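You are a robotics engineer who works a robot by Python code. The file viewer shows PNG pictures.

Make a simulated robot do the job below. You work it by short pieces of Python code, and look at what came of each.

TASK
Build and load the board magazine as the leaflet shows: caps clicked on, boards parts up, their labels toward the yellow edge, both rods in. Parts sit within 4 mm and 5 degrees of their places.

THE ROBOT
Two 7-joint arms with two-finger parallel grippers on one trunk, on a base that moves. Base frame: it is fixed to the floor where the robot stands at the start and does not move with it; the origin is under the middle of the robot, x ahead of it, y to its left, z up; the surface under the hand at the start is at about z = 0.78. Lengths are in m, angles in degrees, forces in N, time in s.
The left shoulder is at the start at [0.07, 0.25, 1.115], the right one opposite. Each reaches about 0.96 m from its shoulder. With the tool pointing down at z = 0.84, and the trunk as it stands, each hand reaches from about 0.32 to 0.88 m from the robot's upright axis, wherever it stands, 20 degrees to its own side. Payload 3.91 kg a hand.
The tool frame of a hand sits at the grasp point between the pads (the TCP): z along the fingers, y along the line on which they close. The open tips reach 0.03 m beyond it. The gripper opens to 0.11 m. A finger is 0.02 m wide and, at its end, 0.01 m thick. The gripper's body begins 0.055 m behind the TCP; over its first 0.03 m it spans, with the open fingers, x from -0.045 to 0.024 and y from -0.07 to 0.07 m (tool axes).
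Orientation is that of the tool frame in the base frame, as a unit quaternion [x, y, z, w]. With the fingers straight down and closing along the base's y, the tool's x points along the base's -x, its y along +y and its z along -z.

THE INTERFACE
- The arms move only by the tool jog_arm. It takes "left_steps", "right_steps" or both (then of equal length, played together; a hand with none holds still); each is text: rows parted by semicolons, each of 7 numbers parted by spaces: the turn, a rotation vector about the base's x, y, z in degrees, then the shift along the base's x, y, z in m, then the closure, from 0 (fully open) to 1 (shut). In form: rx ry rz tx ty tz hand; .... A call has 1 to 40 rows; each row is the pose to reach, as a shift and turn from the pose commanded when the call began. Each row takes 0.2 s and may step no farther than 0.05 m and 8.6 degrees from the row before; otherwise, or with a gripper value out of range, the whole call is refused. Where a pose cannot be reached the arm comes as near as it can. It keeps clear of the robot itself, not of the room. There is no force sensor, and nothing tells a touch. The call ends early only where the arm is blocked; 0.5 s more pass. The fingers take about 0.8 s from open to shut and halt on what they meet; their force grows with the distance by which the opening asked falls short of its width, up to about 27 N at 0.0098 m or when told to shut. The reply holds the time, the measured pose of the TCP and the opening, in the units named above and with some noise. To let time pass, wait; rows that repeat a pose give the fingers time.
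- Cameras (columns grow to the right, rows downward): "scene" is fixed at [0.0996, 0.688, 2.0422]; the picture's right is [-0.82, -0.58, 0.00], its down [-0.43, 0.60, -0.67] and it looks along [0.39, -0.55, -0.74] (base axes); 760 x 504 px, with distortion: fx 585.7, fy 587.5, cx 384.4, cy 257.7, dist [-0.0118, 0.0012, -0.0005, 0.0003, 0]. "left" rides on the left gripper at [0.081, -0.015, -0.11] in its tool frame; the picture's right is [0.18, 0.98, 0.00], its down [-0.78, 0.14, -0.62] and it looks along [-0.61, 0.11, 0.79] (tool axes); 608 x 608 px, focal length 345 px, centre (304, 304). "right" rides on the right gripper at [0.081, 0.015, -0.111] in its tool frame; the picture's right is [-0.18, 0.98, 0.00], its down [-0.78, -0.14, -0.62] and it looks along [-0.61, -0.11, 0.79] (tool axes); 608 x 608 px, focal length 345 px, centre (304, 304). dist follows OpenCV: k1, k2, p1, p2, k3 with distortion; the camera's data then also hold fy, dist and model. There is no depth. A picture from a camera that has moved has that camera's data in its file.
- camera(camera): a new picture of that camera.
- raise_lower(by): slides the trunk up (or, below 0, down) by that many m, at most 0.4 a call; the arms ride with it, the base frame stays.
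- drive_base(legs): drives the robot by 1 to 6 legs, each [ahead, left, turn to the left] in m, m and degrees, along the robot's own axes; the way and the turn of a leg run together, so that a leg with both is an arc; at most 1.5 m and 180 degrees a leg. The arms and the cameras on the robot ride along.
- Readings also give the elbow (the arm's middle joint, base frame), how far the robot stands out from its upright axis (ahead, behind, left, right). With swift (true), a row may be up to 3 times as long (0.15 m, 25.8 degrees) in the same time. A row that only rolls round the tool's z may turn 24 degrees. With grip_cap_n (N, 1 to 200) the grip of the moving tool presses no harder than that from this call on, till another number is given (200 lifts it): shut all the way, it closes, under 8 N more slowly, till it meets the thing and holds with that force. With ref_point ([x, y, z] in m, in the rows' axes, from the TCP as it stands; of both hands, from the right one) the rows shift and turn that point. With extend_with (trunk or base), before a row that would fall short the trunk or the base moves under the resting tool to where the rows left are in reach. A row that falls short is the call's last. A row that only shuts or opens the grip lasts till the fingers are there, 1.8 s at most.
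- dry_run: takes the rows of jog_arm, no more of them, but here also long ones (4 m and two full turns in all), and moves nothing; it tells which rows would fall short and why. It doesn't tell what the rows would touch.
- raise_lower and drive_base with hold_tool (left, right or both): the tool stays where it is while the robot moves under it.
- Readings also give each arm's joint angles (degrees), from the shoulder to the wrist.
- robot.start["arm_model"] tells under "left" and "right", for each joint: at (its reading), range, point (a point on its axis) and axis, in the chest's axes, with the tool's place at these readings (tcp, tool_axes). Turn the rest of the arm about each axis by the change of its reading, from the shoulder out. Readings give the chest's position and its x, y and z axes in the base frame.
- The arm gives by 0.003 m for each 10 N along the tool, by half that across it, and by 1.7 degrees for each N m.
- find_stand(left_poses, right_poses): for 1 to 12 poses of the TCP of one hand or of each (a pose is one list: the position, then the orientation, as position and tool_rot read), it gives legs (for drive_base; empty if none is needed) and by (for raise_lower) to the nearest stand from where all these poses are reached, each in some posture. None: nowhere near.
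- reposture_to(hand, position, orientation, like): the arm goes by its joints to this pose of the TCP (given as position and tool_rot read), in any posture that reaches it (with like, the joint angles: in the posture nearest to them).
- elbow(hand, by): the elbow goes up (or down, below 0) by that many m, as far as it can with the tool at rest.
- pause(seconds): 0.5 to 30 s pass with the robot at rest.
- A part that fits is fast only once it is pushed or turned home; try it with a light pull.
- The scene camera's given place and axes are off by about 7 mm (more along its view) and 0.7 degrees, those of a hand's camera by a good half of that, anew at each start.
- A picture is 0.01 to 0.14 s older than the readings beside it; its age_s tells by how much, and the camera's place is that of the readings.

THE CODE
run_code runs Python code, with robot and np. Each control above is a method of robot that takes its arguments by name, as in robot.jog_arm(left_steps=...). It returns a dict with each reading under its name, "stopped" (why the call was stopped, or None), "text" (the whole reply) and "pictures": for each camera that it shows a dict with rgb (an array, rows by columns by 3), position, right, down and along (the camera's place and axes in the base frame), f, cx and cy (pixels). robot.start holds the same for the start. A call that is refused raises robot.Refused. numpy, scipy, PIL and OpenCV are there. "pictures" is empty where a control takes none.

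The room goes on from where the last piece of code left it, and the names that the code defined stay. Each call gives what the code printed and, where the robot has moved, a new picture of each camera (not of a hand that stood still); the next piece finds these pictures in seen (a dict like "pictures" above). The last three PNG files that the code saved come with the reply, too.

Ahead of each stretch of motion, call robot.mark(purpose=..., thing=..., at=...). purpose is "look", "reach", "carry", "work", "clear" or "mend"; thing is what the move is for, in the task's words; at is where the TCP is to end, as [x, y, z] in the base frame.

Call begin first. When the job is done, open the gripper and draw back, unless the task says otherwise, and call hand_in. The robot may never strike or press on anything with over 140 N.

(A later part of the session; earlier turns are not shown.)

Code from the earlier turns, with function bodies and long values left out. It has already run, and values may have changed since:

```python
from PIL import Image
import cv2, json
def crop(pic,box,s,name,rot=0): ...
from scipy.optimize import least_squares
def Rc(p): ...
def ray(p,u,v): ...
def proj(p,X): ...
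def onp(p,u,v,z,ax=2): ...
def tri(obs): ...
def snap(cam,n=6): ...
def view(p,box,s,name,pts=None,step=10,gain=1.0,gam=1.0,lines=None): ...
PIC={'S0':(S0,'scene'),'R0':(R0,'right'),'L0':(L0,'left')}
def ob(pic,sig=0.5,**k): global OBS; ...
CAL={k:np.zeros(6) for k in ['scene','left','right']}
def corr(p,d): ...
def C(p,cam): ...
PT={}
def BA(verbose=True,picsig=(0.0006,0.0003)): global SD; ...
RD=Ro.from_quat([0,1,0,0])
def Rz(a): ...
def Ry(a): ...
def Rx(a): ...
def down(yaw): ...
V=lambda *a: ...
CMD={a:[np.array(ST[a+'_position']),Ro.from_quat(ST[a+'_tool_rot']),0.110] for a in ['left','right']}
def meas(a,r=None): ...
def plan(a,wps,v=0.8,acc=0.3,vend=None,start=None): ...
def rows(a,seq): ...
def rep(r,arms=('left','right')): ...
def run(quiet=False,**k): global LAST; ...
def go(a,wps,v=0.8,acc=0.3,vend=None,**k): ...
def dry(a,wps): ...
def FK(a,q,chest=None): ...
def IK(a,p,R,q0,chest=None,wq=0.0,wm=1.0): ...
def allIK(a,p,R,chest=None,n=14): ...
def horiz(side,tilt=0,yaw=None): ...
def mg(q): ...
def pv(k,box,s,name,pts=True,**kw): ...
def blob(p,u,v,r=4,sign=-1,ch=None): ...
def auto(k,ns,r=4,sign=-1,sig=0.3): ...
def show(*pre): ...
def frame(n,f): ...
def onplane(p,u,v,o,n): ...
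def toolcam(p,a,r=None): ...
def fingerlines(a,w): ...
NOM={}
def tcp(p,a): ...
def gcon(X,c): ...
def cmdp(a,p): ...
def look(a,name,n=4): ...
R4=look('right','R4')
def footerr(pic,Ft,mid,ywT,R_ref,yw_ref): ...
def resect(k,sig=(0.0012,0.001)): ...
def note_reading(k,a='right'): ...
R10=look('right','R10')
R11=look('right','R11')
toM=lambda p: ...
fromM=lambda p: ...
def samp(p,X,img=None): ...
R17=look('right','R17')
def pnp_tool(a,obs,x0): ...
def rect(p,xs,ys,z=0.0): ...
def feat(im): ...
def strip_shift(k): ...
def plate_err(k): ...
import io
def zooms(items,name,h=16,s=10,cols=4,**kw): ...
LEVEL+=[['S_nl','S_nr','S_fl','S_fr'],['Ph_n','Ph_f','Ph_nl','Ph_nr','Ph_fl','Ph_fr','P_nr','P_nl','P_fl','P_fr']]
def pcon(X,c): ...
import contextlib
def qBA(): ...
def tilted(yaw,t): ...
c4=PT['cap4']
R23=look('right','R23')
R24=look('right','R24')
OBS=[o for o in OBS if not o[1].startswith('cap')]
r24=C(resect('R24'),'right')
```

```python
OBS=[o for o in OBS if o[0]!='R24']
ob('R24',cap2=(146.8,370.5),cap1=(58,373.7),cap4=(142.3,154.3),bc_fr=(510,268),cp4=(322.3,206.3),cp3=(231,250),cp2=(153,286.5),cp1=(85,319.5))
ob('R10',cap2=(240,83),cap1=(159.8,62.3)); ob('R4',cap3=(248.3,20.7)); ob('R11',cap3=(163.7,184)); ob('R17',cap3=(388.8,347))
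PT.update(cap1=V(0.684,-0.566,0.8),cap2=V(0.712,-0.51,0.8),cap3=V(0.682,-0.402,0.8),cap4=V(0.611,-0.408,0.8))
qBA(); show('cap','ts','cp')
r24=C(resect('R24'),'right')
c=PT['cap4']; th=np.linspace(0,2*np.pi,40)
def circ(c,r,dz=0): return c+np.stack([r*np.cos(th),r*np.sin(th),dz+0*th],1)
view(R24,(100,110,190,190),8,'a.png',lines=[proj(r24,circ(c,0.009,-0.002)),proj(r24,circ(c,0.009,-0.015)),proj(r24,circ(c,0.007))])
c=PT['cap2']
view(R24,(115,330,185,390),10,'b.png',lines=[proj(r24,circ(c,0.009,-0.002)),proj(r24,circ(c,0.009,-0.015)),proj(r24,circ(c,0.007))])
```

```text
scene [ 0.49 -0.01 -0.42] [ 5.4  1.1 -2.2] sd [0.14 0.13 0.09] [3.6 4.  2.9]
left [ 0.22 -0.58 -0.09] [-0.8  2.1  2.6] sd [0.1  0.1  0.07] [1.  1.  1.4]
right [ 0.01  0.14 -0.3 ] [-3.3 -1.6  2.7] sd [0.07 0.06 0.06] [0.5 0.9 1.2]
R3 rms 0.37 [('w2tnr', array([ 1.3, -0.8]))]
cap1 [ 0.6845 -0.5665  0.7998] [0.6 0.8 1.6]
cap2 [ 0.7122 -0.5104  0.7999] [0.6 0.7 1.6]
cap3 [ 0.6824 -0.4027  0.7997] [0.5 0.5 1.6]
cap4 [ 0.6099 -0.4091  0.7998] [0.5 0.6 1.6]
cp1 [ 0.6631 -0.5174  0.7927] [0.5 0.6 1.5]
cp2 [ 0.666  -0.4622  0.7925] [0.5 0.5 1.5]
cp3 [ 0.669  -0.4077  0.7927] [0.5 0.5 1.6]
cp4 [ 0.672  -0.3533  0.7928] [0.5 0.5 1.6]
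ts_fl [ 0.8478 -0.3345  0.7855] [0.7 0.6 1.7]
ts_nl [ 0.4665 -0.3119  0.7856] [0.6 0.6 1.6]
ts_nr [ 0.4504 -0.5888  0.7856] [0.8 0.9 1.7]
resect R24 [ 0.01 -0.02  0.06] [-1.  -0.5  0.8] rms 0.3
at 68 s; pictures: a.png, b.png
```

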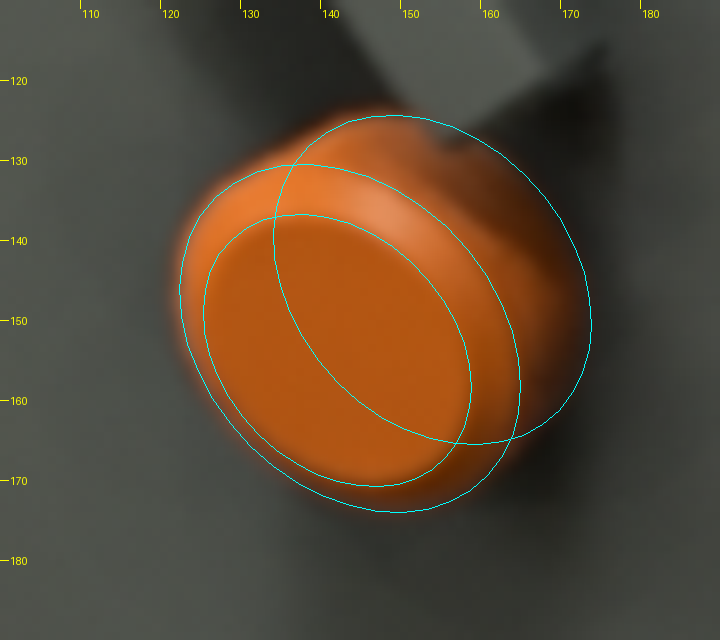

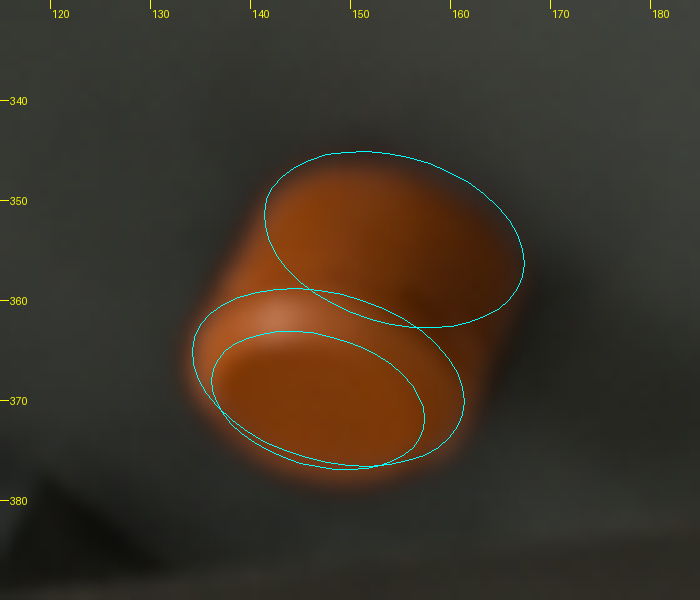

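```python
def capdet(p,Xexp,rad=0.02):
    """fit the orange silhouette of an upright cap near Xexp (top centre); p: corrected picture"""
    a=p['rgb'].astype(float); o=(a[:,:,0]-a[:,:,2])/(a.sum(2)+15); g=(a[:,:,0]-a[:,:,1])/(a.sum(2)+15)
    m=((o>0.3)&(g>0.15)).astype(np.uint8)
    n,lab,st,cen=cv2.connectedComponentsWithStats(m); uv=proj(p,Xexp-[0,0,0.007])[0]
    c=[i for i in range(1,n) if st[i,4]>150]
    if not c: return None,0
    i=min(c,key=lambda i:np.linalg.norm(cen[i]+.5-uv)); M=(lab==i)
    def sil(X):
        pts=np.vstack([proj(p,circ(X,0.009,-0.002)),proj(p,circ(X,0.009,-0.015)),proj(p,circ(X,0.007))]).astype(np.float32)
        h=cv2.convexHull(pts); mo=cv2.moments(h); return np.array([mo['m10'],mo['m01']])/mo['m00'],mo['m00']
    X=np.array(Xexp,float)
    s=least_squares(lambda d:sil(X+[d[0],d[1],0])[0]-(cen[i]+.5),[0,0],diff_step=None,x_scale=0.001,jac='3-point') if False else None
    for it in range(6):
        c0,A=sil(X); J=np.stack([(sil(X+d)[0]-c0)/0.001 for d in ([0.001,0,0],[0,0.001,0])],1)
        X[:2]+=np.linalg.solve(J,cen[i]+.5-c0)
    return X,M.sum()/A
def both(p,a='right'):
    """picture with its place averaged between the camera's own data and the TCP reading"""
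    P_,R_=tcp(p,a); q=dict(p); q['position']=p['position']+0.5*(meas(a)[0]-P_); return C(q,a)
print(capdet(r24,PT['cap4']),capdet(r24,PT['cap2']))
c=PT['cap3']
robot.mark(purpose='reach',thing='cap',at=[c[0],c[1],0.819])
go('right',[((c[0],c[1],0.853),down(8),0.036,0.008),((c[0],c[1],0.84),None,None)],v=0.7,acc=0.25)
R25=look('right','R25'); X,fr=capdet(both(R25),c); print(X,fr,(X-meas('right')[0])*1000)
pv('R25',(200,150,420,330),4,'a.png',gam=0.8,lines=fingerlines('right',0.036))
```

```text
(array([ 0.6097, -0.4094,  0.7998]), np.float64(0.9463188536305897)) (array([ 0.713 , -0.5117,  0.7999]), np.float64(0.9763845903202583))
t 70.4 stopped None
right [ 0.6828 -0.4021  0.8398] err mm [ 0.4  0.6 -0.2] deg [ 0.   0.  -0.2] w 0.0359 q [74.4, 37.1, -107.3, 75.9, -96.7, 61.2, -145.4] elb [0.4257, -0.6029, 1.2152]
R25 camTCP [ 0.6825 -0.403   0.8402] -cmd mm [ 0.1 -0.3  0.2] deg [0.11 0.01 0.03] age 0.033
[ 0.6833 -0.4018  0.7997] 0.9884501635253612 [  0.4581   0.3034 -40.1207]
at 70 s; pictures: scene, right, a.png
```

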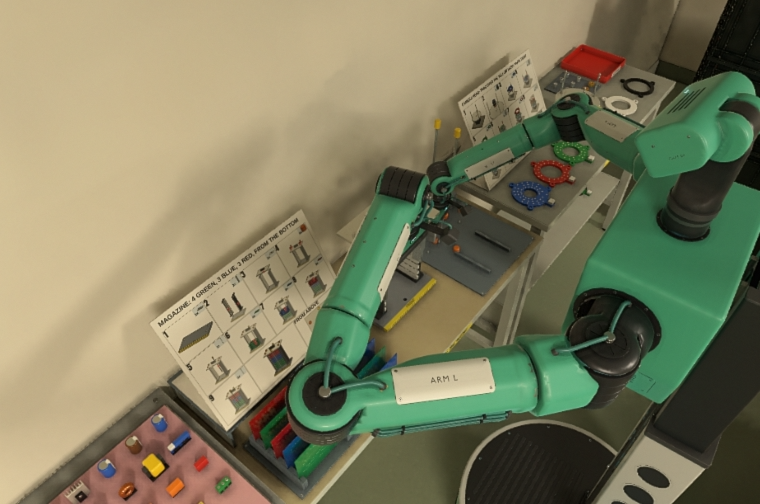

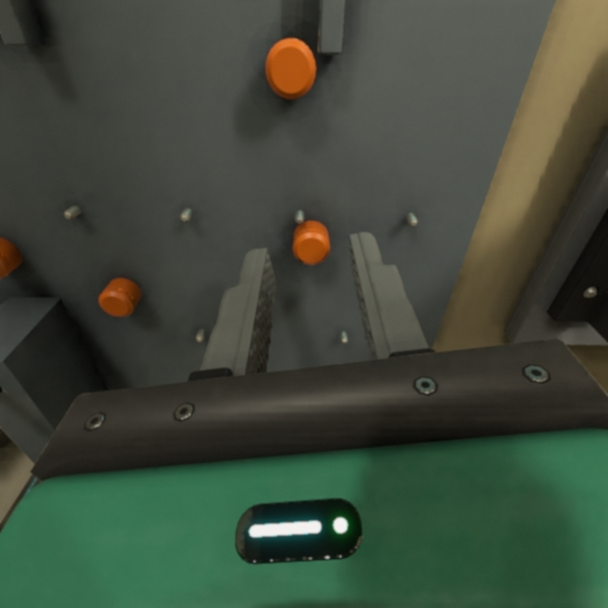

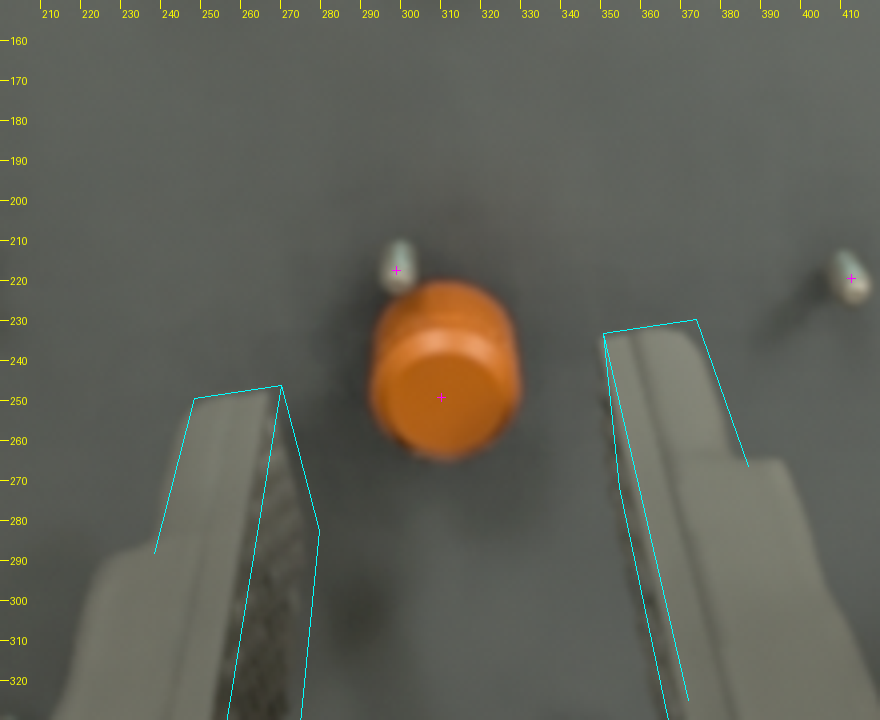

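```python
def grip_cap(X,R):
    p=X-[0,0,0.0108]-R.apply([0,0,0.03])
    s=plan('right',[(p,R,0.032)],v=0.35,acc=0.2)
    run(right=s+[(p,R,0.0)])
def cap_in_hand(pic,Rgrasp,guess):
    """cap top centre in tool axes; its height along the cap axis is taken from the grasp"""
    t=C(NOM['right'],'right'); q=dict(t,rgb=pic['rgb']); q['position']=Rgrasp.apply(t['position'])
    for k in ['right','down','along']: q[k]=Rgrasp.apply(t[k])
    X,fr=capdet(q,Rgrasp.apply(guess)); return Rgrasp.inv().apply(X),fr,q
X[:2]=(X[:2]+PT['cap3'][:2])/2
Rg=CMD['right'][1]; grip_cap(X,Rg)
Rgm=meas('right')[1]; zc=PT['cap3'][2]-meas('right')[0][2]
S=PT['S_fl']; robot.mark(purpose='carry',thing='cap',at=[S[0],S[1],1.082])
p0=CMD['right'][0]
go('right',[(p0+[0,0,0.04],None,0.0,0.02),((0.69,-0.385,1.135),down(0),0.0,0.05),((S[0],S[1]+0.0005,1.135),down(-3),0.0,0.03),((S[0],S[1]+0.0005,1.099),None,0.0)],v=0.85,acc=0.25,vend=0.08)
R26=look('right','R26')
ct,fr,q=cap_in_hand(R26,down(0),V(0,0,-zc)); print('cap in tool',ct,fr)
Xc=down(0).apply(ct)
view(R26,(260,190,370,310),8,'a.png',lines=[proj(q,circ(Xc,0.009,-0.002)),proj(q,circ(Xc,0.009,-0.015)),proj(q,circ(Xc,0.007))])
pv('R26',(0,0,450,400),3,'b.png')
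```

```text
t 72.2 stopped None
right [ 0.6831 -0.4019  0.8182] err mm [ 0.3  0.4 -0.7] deg [-0.01  0.11 -0.2 ] w 0.017 q [72.4, 35.8, -107.4, 73.1, -96.9, 59.6, -146.5] elb [0.4296, -0.598, 1.2006]
t 77.6 stopped None
right [ 0.7218 -0.0775  1.098 ] err mm [ 0.6 -0.6 -1. ] deg [-0.23  0.01  0.25] w 0.017 q [93.3, 3.5, -98.7, 63.0, -83.4, 83.9, -118.3] elb [0.5088, -0.3834, 1.3308]
R26 camTCP [ 0.7209 -0.0784  1.0999] -cmd mm [-0.3 -1.5  0.9] deg [-0.04  0.04  0.25] age 0.048
cap in tool [-0.0004  0.0003  0.0185] 0.8770398109664765
at 78 s; pictures: scene, right, a.png, b.png
```

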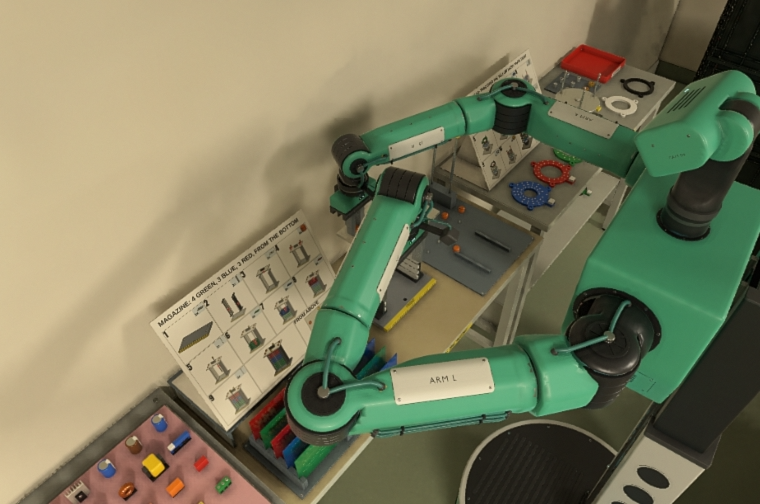

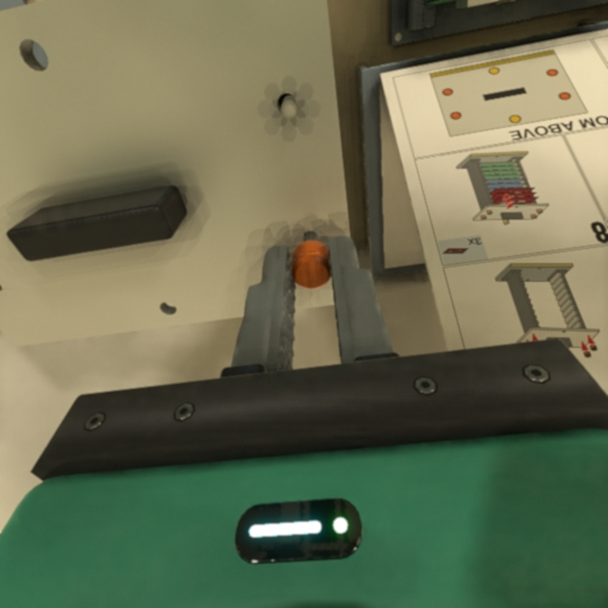

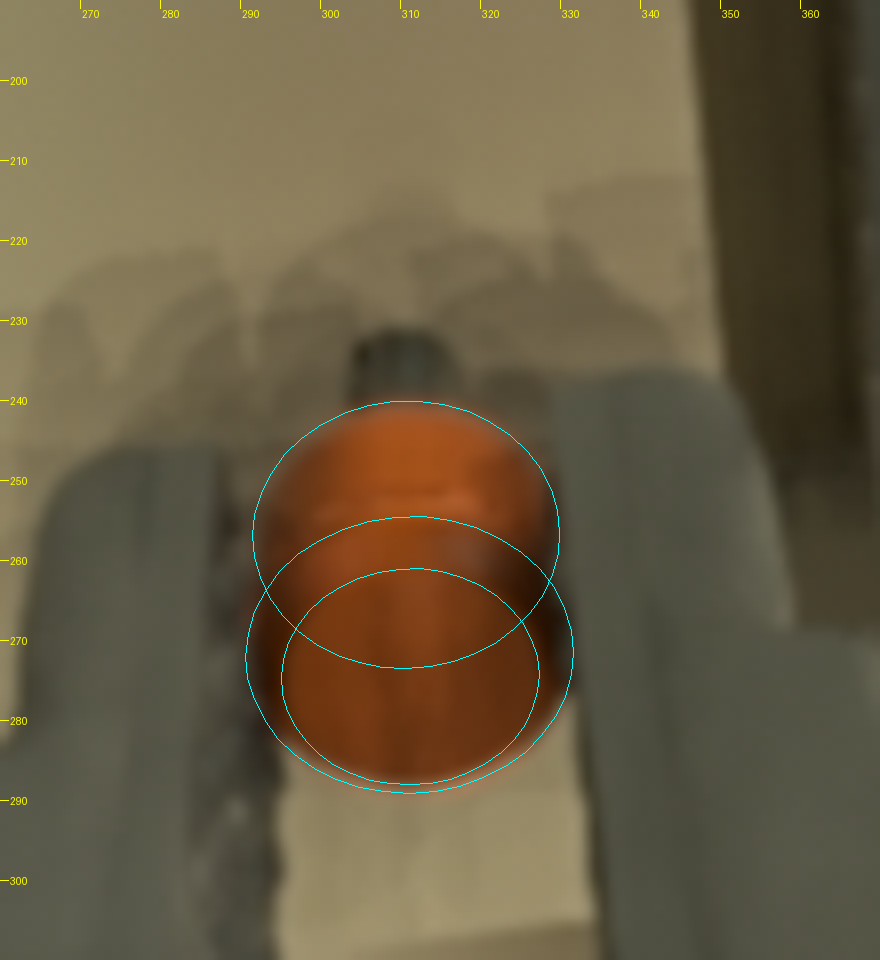

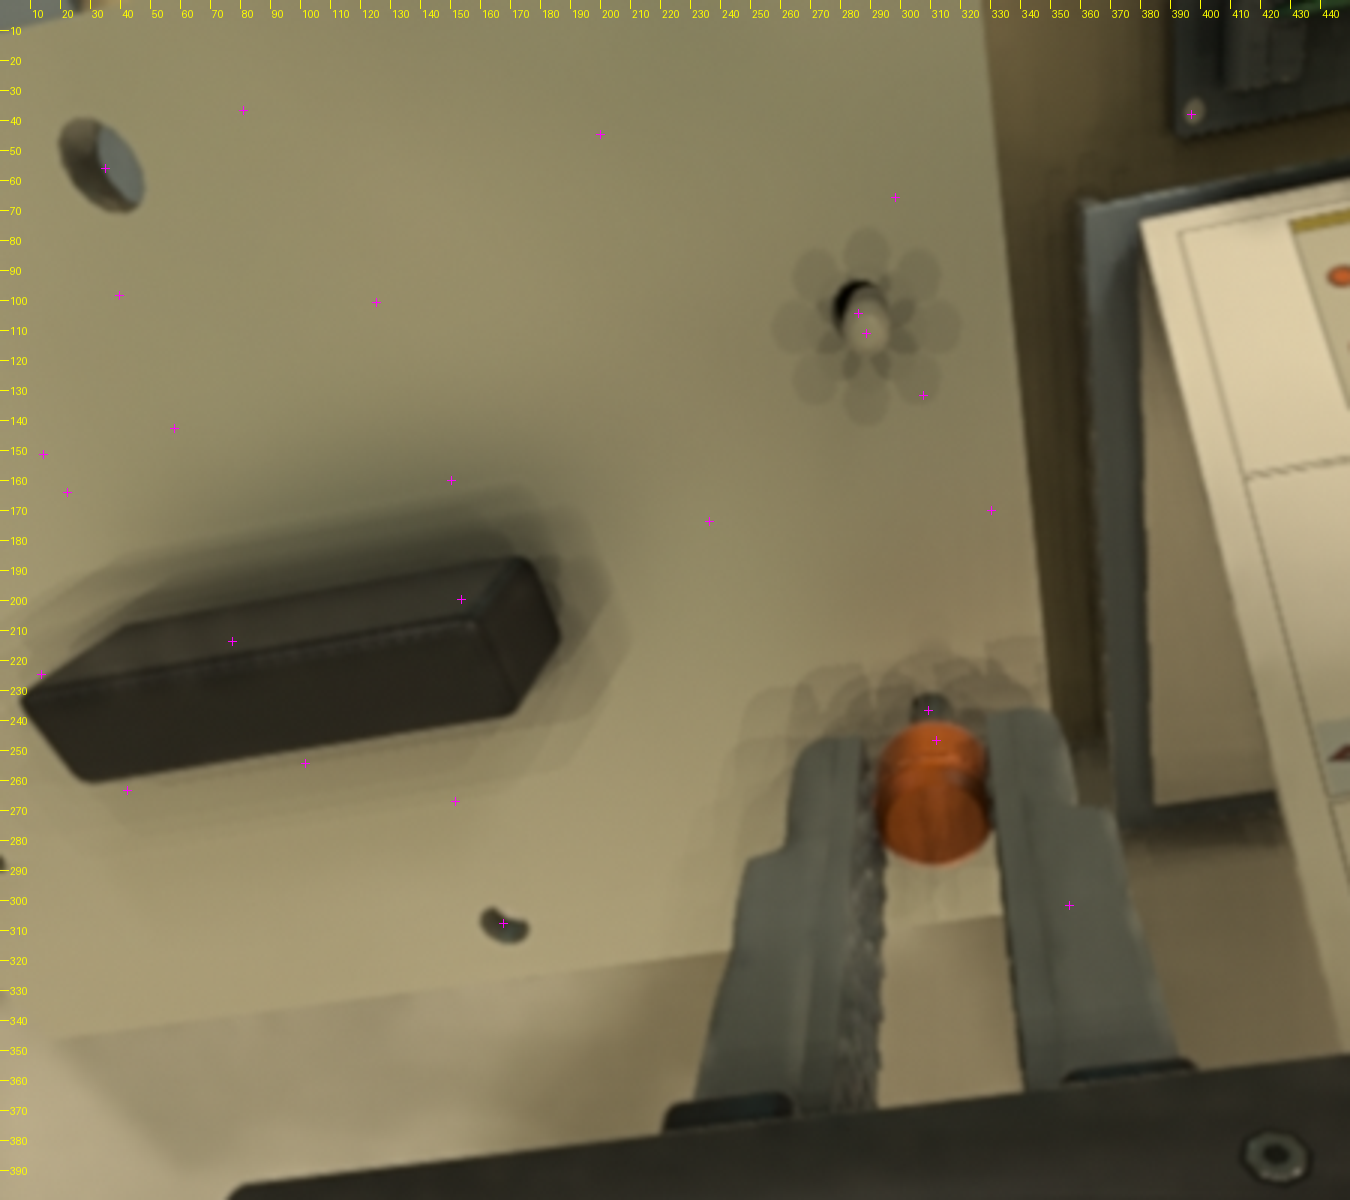

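```python
def cap_err(k,S,ct,Rgrasp):
    P_,R_=tcp(resect(k),'right'); ax=Rgrasp.inv().apply([0,0,-1]); b=P_+R_.apply(ct+0.015*ax); print('cap mouth - stud tip mm',((b-S)*1000).round(1)); return b-S
ob('R26',sig=0.6,Ph_n=(34,55),S_nl=(288.8,110.3),Ph_f=(168,307.5))
e=cap_err('R26',S,ct,down(0))
p0=CMD['right'][0]; robot.mark(purpose='work',thing='cap',at=[S[0],S[1],1.08])
go('right',[(p0+[-e[0],-e[1],-0.004],None,0.0,0.002),(p0+[-e[0],-e[1],-0.0135],None,0.0)],v=0.1,acc=0.08)
R27=look('right','R27')
pv('R27',(0,0,450,400),2.5,'b.png'); view(R27,(260,190,370,310),7,'a.png',lines=[proj(q,circ(Xc,0.009,-0.002)),proj(q,circ(Xc,0.009,-0.015)),proj(q,circ(Xc,0.007))])
```

```text
resect R26 [-0.01 -0.01  0.01] [0.  0.1 0.4] rms 0.21
cap mouth - stud tip mm [ 0.4 -0.9  9.6]
t 78.8 stopped None
right [ 0.7214 -0.0755  1.0856] err mm [0.6 0.6 0.1] deg [-0.23  0.01  0.25] w 0.017 q [92.3, 3.3, -99.1, 62.9, -84.1, 82.9, -118.2] elb [0.5113, -0.3817, 1.3228]
R27 camTCP [ 0.7223 -0.0789  1.0863] -cmd mm [ 1.5 -2.8  0.8] deg [-0.12 -0.03  0.26] age 0.037
at 79 s; pictures: scene, right, b.png, a.png
```

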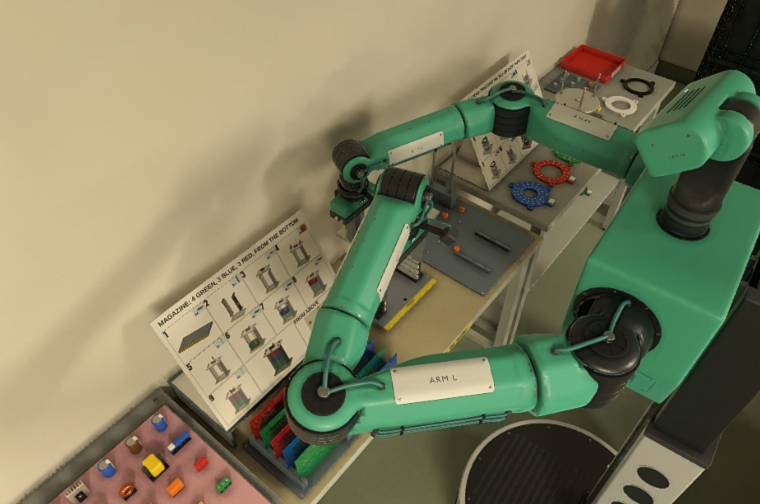

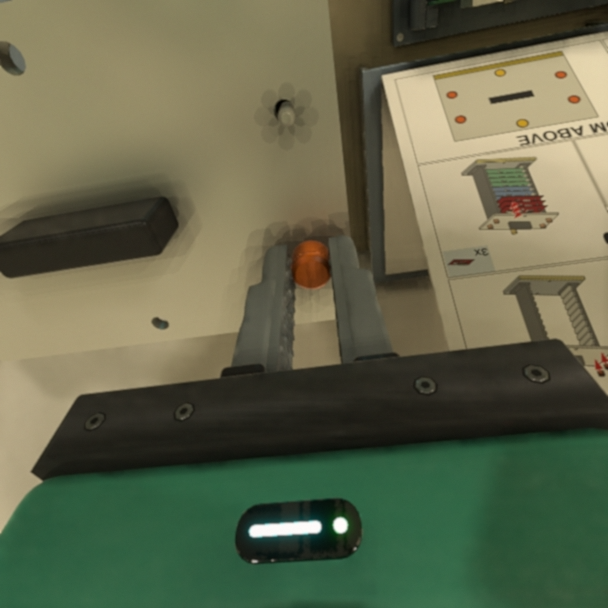

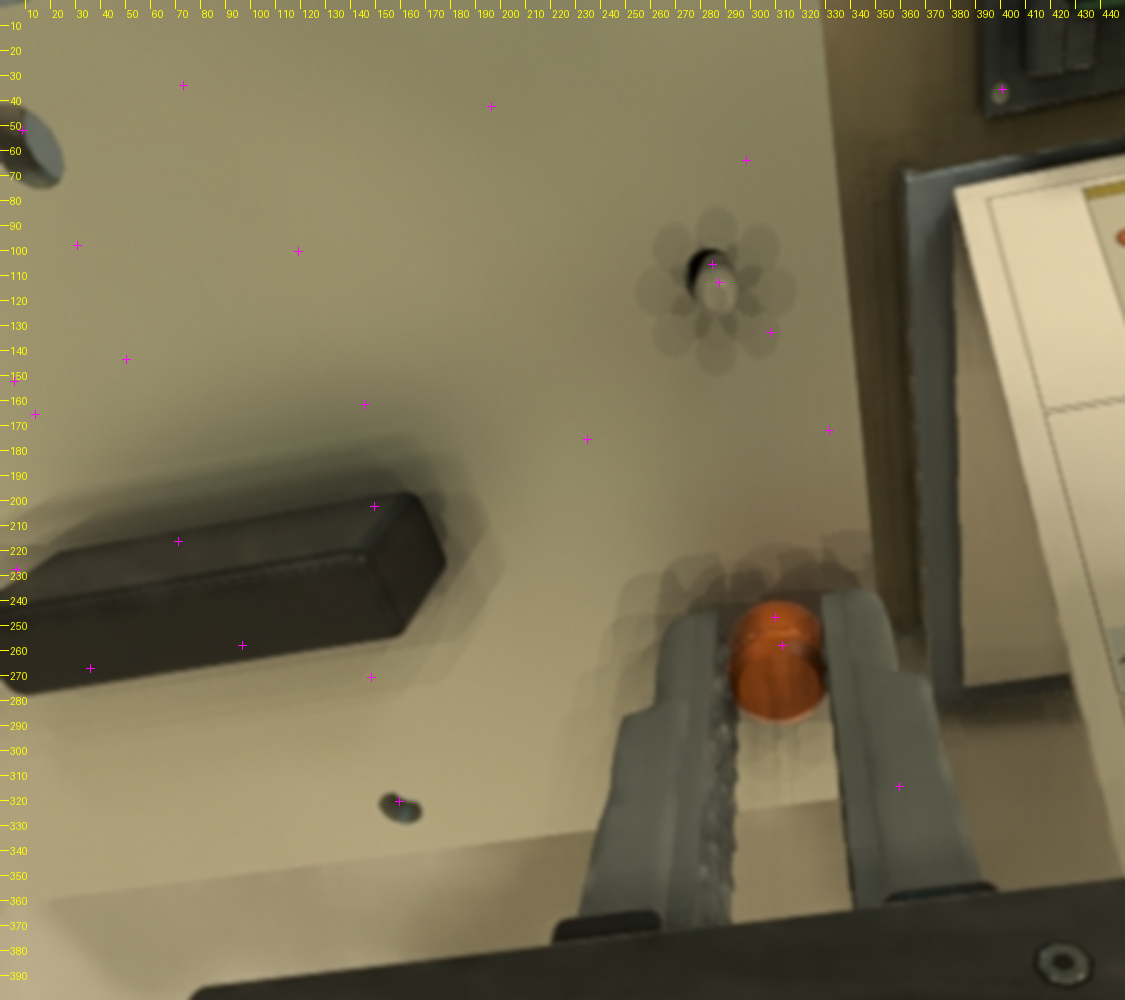

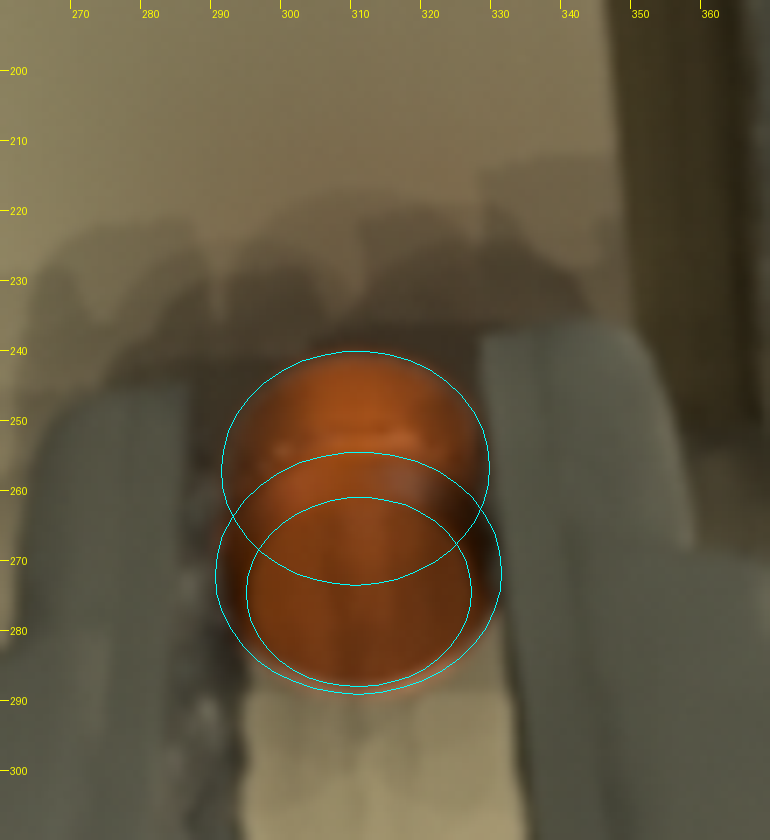

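```python
def flow(a,b,box):
    g=lambda p:cv2.GaussianBlur(p['rgb'][box[1]:box[3],box[0]:box[2]].astype(np.float32).mean(2),(0,0),0.7)
    w=np.eye(2,3,dtype=np.float32)
    try: cc,w=cv2.findTransformECC(g(a),g(b),w,cv2.MOTION_TRANSLATION,(3,100,1e-5)); return w[:,2].round(2),round(cc,3)
    except Exception as ex: return None
p0=CMD['right'][0].copy()
go('right',[((p0[0],p0[1],1.0735),None,0.0)],v=0.08,acc=0.08)
R28=look('right','R28')
go('right',[((p0[0],p0[1],1.0855),None,0.0)],v=0.08,acc=0.08)
R29=look('right','R29')
for a,b in ((R27,R28),(R28,R29)): print('handle',flow(a,b,(120,190,190,275)),'hole',flow(a,b,(140,305,180,345)),'cap',flow(a,b,(292,245,330,292)))
Image.fromarray(np.hstack([x['rgb'][80:350,120:380] for x in (R27,R28,R29)])).resize((1560,540),Image.BICUBIC).save('a.png')
```

```text
t 79.7 stopped None
right [ 0.7217 -0.0758  1.0814] err mm [0.9 0.3 7.9] deg [-0.01 -0.23  0.25] w 0.017 q [91.7, 3.1, -99.3, 62.3, -84.4, 82.5, -118.5] elb [0.5112, -0.3809, 1.3174]
R28 camTCP [ 0.722  -0.0778  1.0806] -cmd mm [ 1.1 -1.7  7.1] deg [-0.08 -0.19  0.26] age 0.025
t 80.8 stopped None
right [ 0.7219 -0.0757  1.0814] err mm [ 1.1  0.4 -4.1] deg [-0.11  0.12  0.14] w 0.017 q [91.9, 3.2, -99.2, 62.8, -84.3, 82.7, -118.2] elb [0.5083, -0.3827, 1.32]
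R29 camTCP [ 0.7222 -0.0781  1.0796] -cmd mm [ 1.4 -2.  -5.9] deg [0.01 0.17 0.32] age 0.046
handle (array([-4.24,  5.29], dtype=float32), 0.99) hole (array([-3.26,  5.57], dtype=float32), 0.957) cap (array([0.2 , 0.46], dtype=float32), 0.905)
handle (array([ 0.  , -0.49], dtype=float32), 0.994) hole (array([ 0.05, -0.19], dtype=float32), 0.985) cap (array([-0.03,  0.  ], dtype=float32), 0.997)
at 81 s; pictures: scene, right, a.png
```

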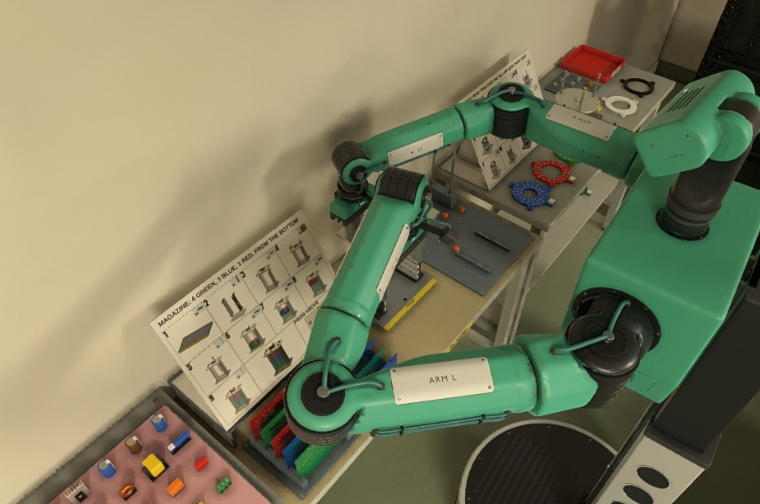

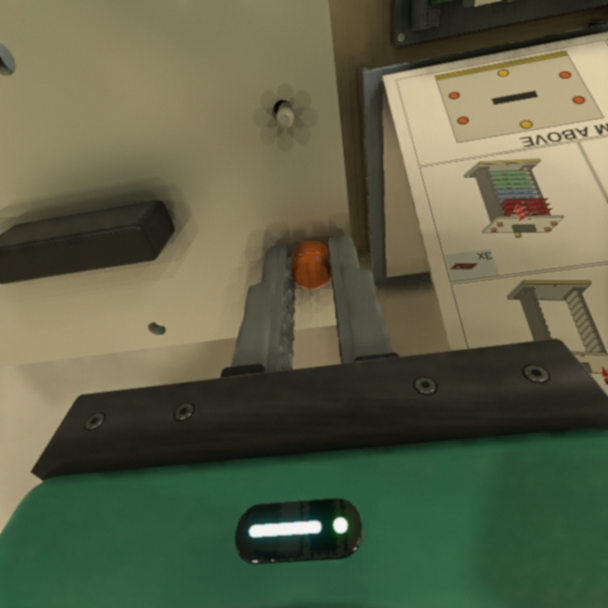

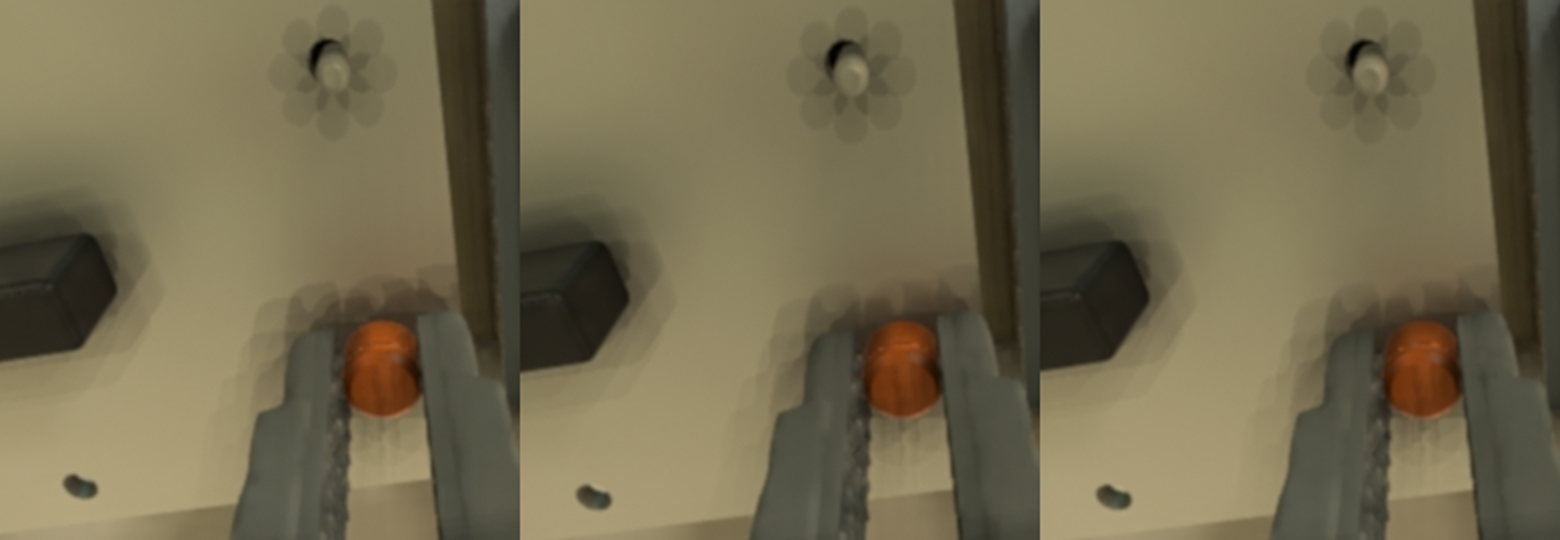

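```python
def release_cap(zseat,nxt,v=0.85):
    p0,Rn,_=CMD['right']; pr=V(p0[0],p0[1],zseat)
    robot.mark(purpose='clear',thing='cap',at=[p0[0],p0[1],1.135])
    s=[(pr,Rn,0.016),(pr,Rn,0.032)]
    run(right=s,quiet=True)
c=PT['cap4']; release_cap(1.0815,None)
p0=CMD['right'][0]
robot.mark(purpose='reach',thing='cap',at=[c[0],c[1],0.819])
go('right',[((p0[0],p0[1],1.14),None,0.036,0.03),((0.63,-0.40,1.14),down(-35),None,0.07),((c[0],c[1],0.95),down(-50),None,0.05),((c[0],c[1],0.842),None,None)],v=0.85,acc=0.25,vend=0.12)
R30=look('right','R30',2); X,fr=capdet(both(R30),c); print(X,fr,(X-meas('right')[0])*1000)
pv('R30',(200,150,420,330),4,'a.png',gam=0.8,lines=fingerlines('right',0.036))
```

```text
t 87.3 stopped None
right [ 0.6094 -0.4094  0.8399] err mm [-0.5 -0.3 -2.1] deg [ 0.04  0.36 -0.05] w 0.0357 q [75.7, 44.4, -111.6, 90.8, -102.3, 59.1, -78.2] elb [0.3949, -0.6445, 1.2273]
R30 camTCP [ 0.6093 -0.4119  0.8403] -cmd mm [-0.6 -2.8 -1.7] deg [0.09 0.28 0.07] age 0.041
[ 0.6098 -0.4081  0.7998] 0.9475692701162681 [  0.3582   1.3225 -40.0922]
at 87 s; pictures: scene, right, a.png
```

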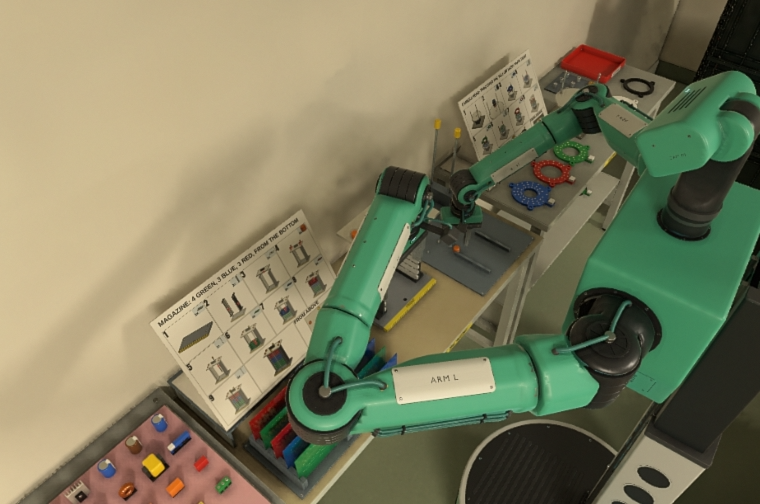

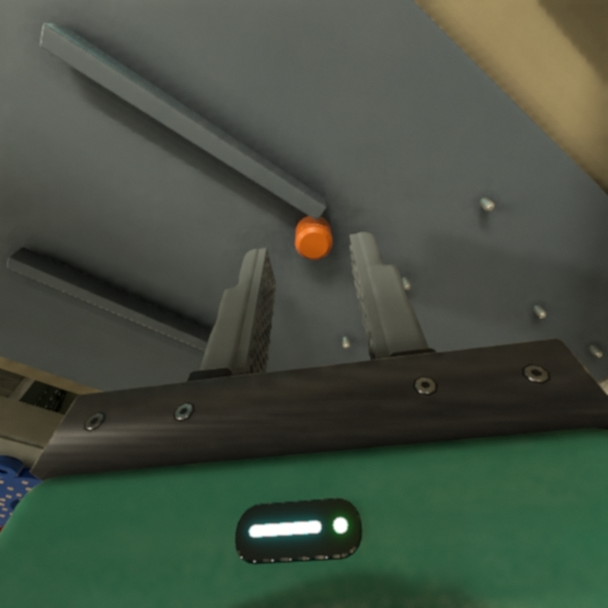

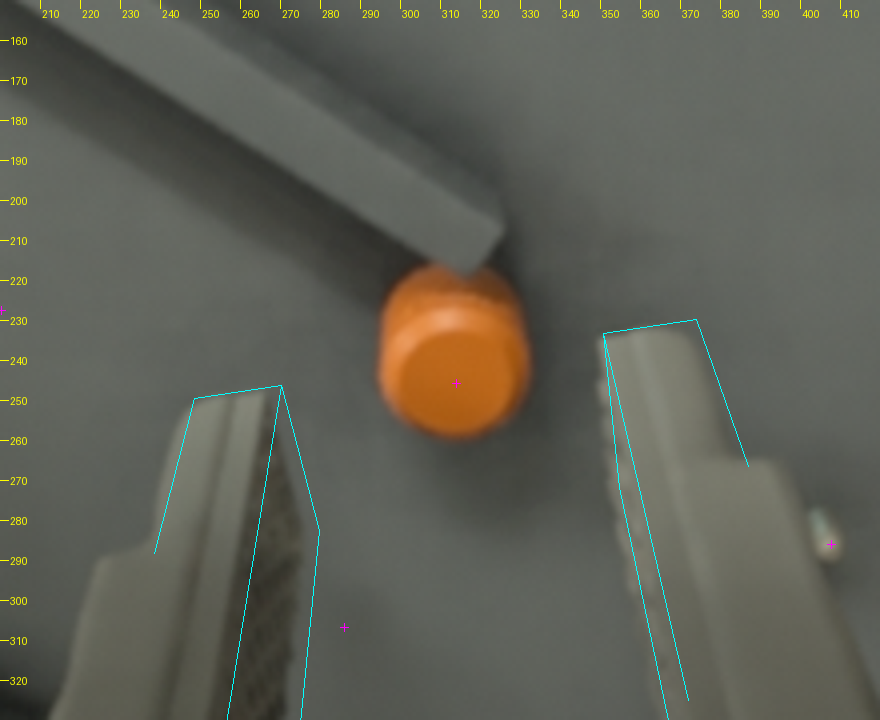

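```python
X=PT['cap4']+[0.0002,0.0012,0]
Rg=CMD['right'][1]; grip_cap(X,Rg)
zc=PT['cap4'][2]-meas('right')[0][2]
S=PT['S_nr']; robot.mark(purpose='carry',thing='cap',at=[S[0],S[1],1.082])
p0=CMD['right'][0]
go('right',[(p0+[0,0,0.04],None,0.0,0.02),((0.615,-0.395,1.125),down(-40),0.0,0.05),((S[0],S[1]+0.001,1.13),down(-35),0.0,0.025),((S[0],S[1]+0.001,1.099),None,0.0)],v=0.85,acc=0.25,vend=0.08)
R31=look('right','R31')
ct,fr,q=cap_in_hand(R31,down(0),V(0,0,-zc)); print('cap in tool',ct,fr)
Xc=down(0).apply(ct)
def capview(p,name): view(p,(260,190,370,310),6,name,lines=[proj(q,circ(Xc,0.009,-0.002)),proj(q,circ(Xc,0.009,-0.015)),proj(q,circ(Xc,0.007))])
def ppv(k,name,box=(0,0,608,400),s=2.4):
    p=C(*PIC[k]); ns=[n for n in PT if n.startswith(('P','S_'))]; view(p,box,s,name,pts=proj(p,[PT[n] for n in ns]),step=20)
    print({n:proj(p,PT[n])[0].round(1) for n in ns if 0<proj(p,PT[n])[0][0]<608 and 0<proj(p,PT[n])[0][1]<380})
capview(R31,'a.png'); ppv('R31','b.png')
```

```text
t 88.6 stopped None
right [ 0.6102 -0.4085  0.8192] err mm [ 0.1 -0.6  0.2] deg [ 0.    0.   -0.05] w 0.017 q [73.6, 43.0, -111.7, 88.3, -103.3, 57.2, -78.3] elb [0.401, -0.6373, 1.2139]
t 92.5 stopped None
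right [ 0.6505 -0.2519  1.0996] err mm [-0.5  0.7  0.6] deg [ 0.07  0.22 -0.38] w 0.017 q [96.7, 31.0, -101.4, 94.3, -84.8, 81.6, -82.4] elb [0.4615, -0.5702, 1.3438]
R31 camTCP [ 0.6517 -0.254   1.0992] -cmd mm [ 0.8 -1.4  0.2] deg [-0.04  0.28 -0.28] age 0.048
cap in tool [0.001  0.0002 0.0194] 0.9181024193981792
{'P_nr': array([213.1, 201.3]), 'Ph_f': array([553.6, 252.2]), 'Ph_fr': array([375.7, 307.2]), 'Ph_n': array([436. ,  27.9]), 'Ph_nr': array([307.9, 239. ]), 'S_fr': array([379.2, 316.5]), 'S_nr': array([309.6, 246.2])}
at 93 s; pictures: scene, right, a.png, b.png
```

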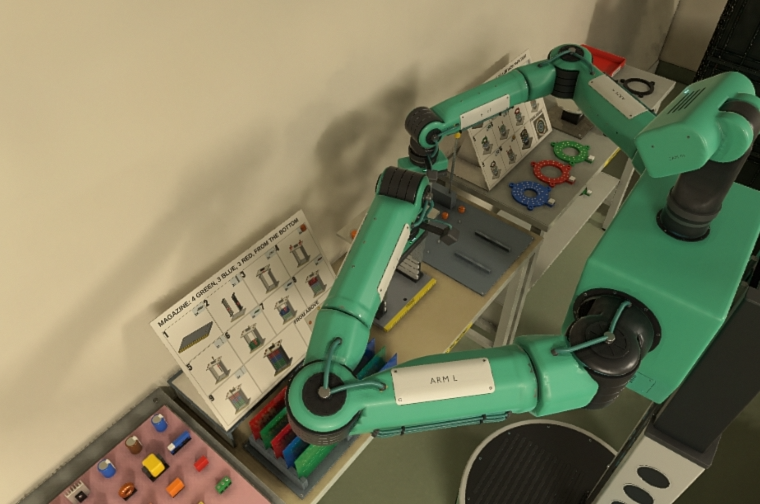

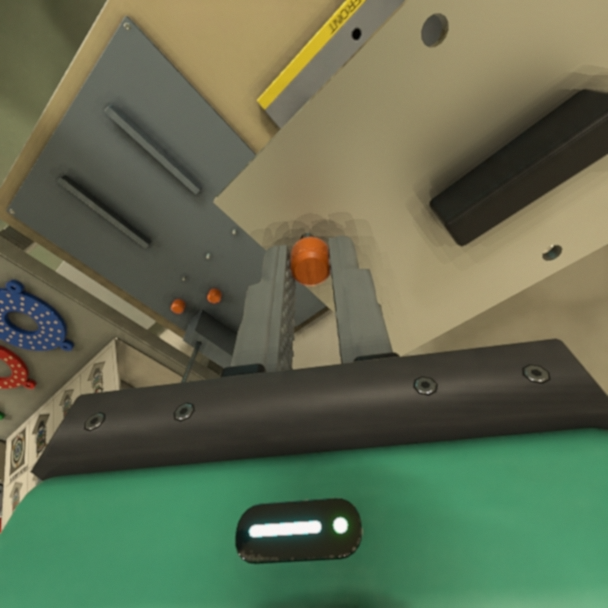

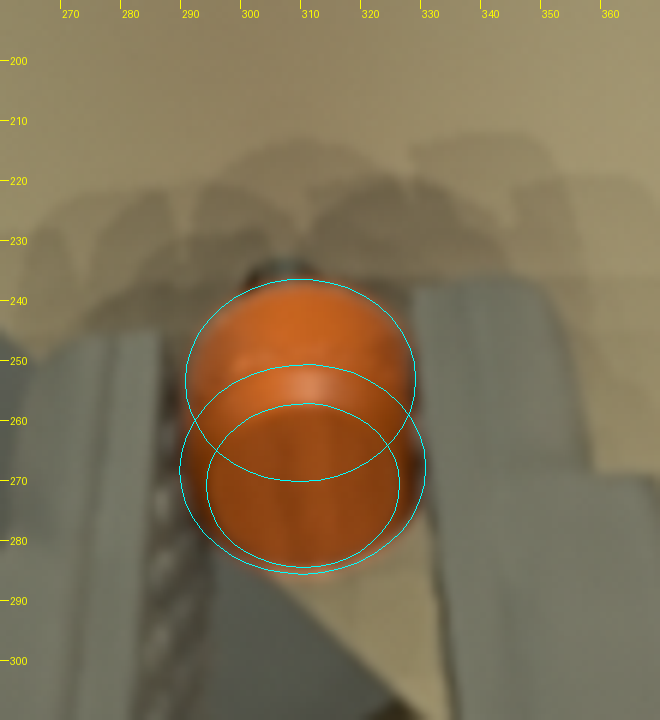

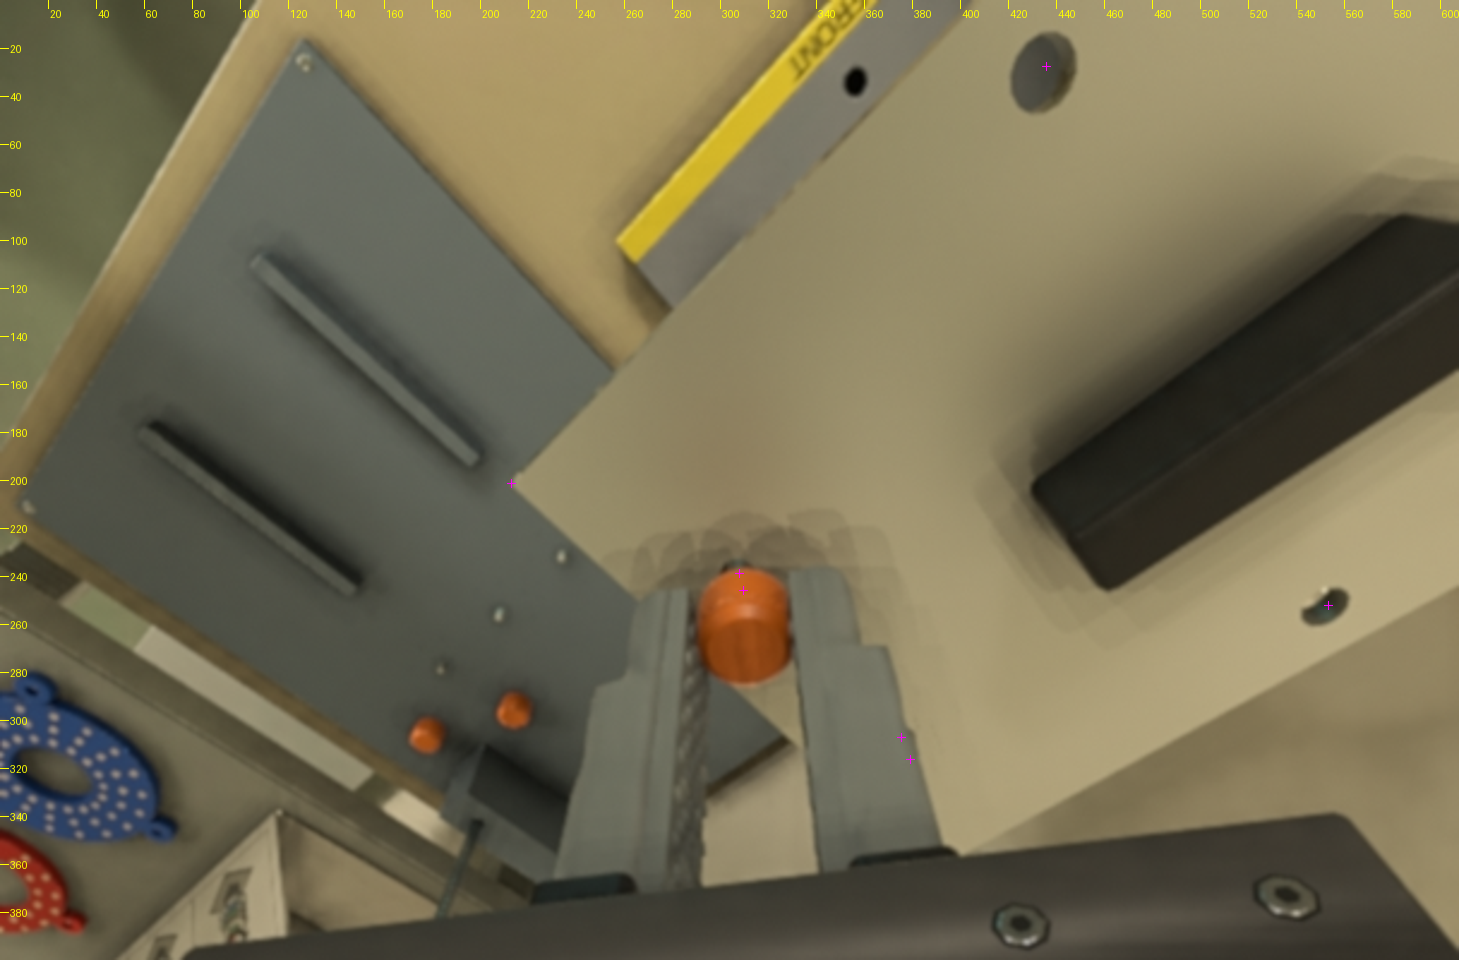

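```python
def press_cap(k,S,ct,Rgrasp,box):
    e=cap_err(k,S,ct,Rgrasp); assert np.hypot(e[0],e[1])<0.003
    p0=CMD['right'][0].copy(); zs=p0[2]-e[2]-0.0085+ (meas('right')[0][2]-p0[2])*0
    zs=meas('right')[0][2]-e[2]-0.0085
    robot.mark(purpose='work',thing='cap',at=[S[0],S[1],zs])
    g=0.7; x,y=p0[0]-g*e[0],p0[1]-g*e[1]
    go('right',[((x,y,p0[2]-0.004),None,0.0,0.002),((x,y,zs+0.004),None,0.0)],v=0.1,acc=0.08)
    if meas('right')[0][2]-CMD['right'][0][2]>0.0028: print('resistance'); return None
    A=snap('right',2)
    go('right',[((x,y,zs-0.008),None,0.0)],v=0.08,acc=0.08); B=snap('right',2); z1=meas('right')[0][2]
    go('right',[((x,y,z1+0.004),None,0.0)],v=0.08,acc=0.08); D=snap('right',2)
    for a,b in ((A,B),(B,D)): print('plate',flow(a,b,box),'cap',flow(a,b,(292,245,330,292)))
    print('seat expected',round(zs,4),'got',z1,'under pull',meas('right')[0][2])
    return z1
ob('R31',sig=0.6,Ph_n=(434.7,30.3),P_nr=(212.8,202),Ph_f=(552.2,252.5))
zs=press_cap('R31',S,ct,down(0),(420,180,500,255))
```

```text
resect R31 [0.   0.01 0.  ] [ 0.2 -0.2 -0.7] rms 0.21
cap mouth - stud tip mm [-0.3  0.9  8.7]
t 93.6 stopped None
right [ 0.6518 -0.2511  1.087 ] err mm [0.6 2.2 0.6] deg [-0.07  0.14 -0.38] w 0.017 q [95.7, 30.8, -101.9, 94.2, -85.8, 80.6, -82.2] elb [0.463, -0.5658, 1.3363]
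t 94.7 stopped None
right [ 0.6517 -0.2517  1.0834] err mm [0.5 1.6 9. ] deg [-0.03 -0.11 -0.28] w 0.017 q [95.1, 30.7, -102.0, 93.9, -86.5, 80.2, -82.3] elb [0.4633, -0.5642, 1.3344]
t 96.1 stopped None
right [ 0.6519 -0.253   1.084 ] err mm [ 0.7  0.3 -3.4] deg [ 0.07  0.22 -0.17] w 0.0168 q [95.4, 31.0, -101.8, 94.5, -86.2, 80.6, -82.1] elb [0.4617, -0.5675, 1.338]
plate (array([4.07, 3.62], dtype=float32), 0.998) cap (array([0.17, 0.22], dtype=float32), 0.961)
plate (array([ 0.28, -0.93], dtype=float32), 0.999) cap (array([0.02, 0.2 ], dtype=float32), 0.979)
seat expected 1.0824 got 1.0834 under pull 1.084
at 96 s; pictures: scene, right
```

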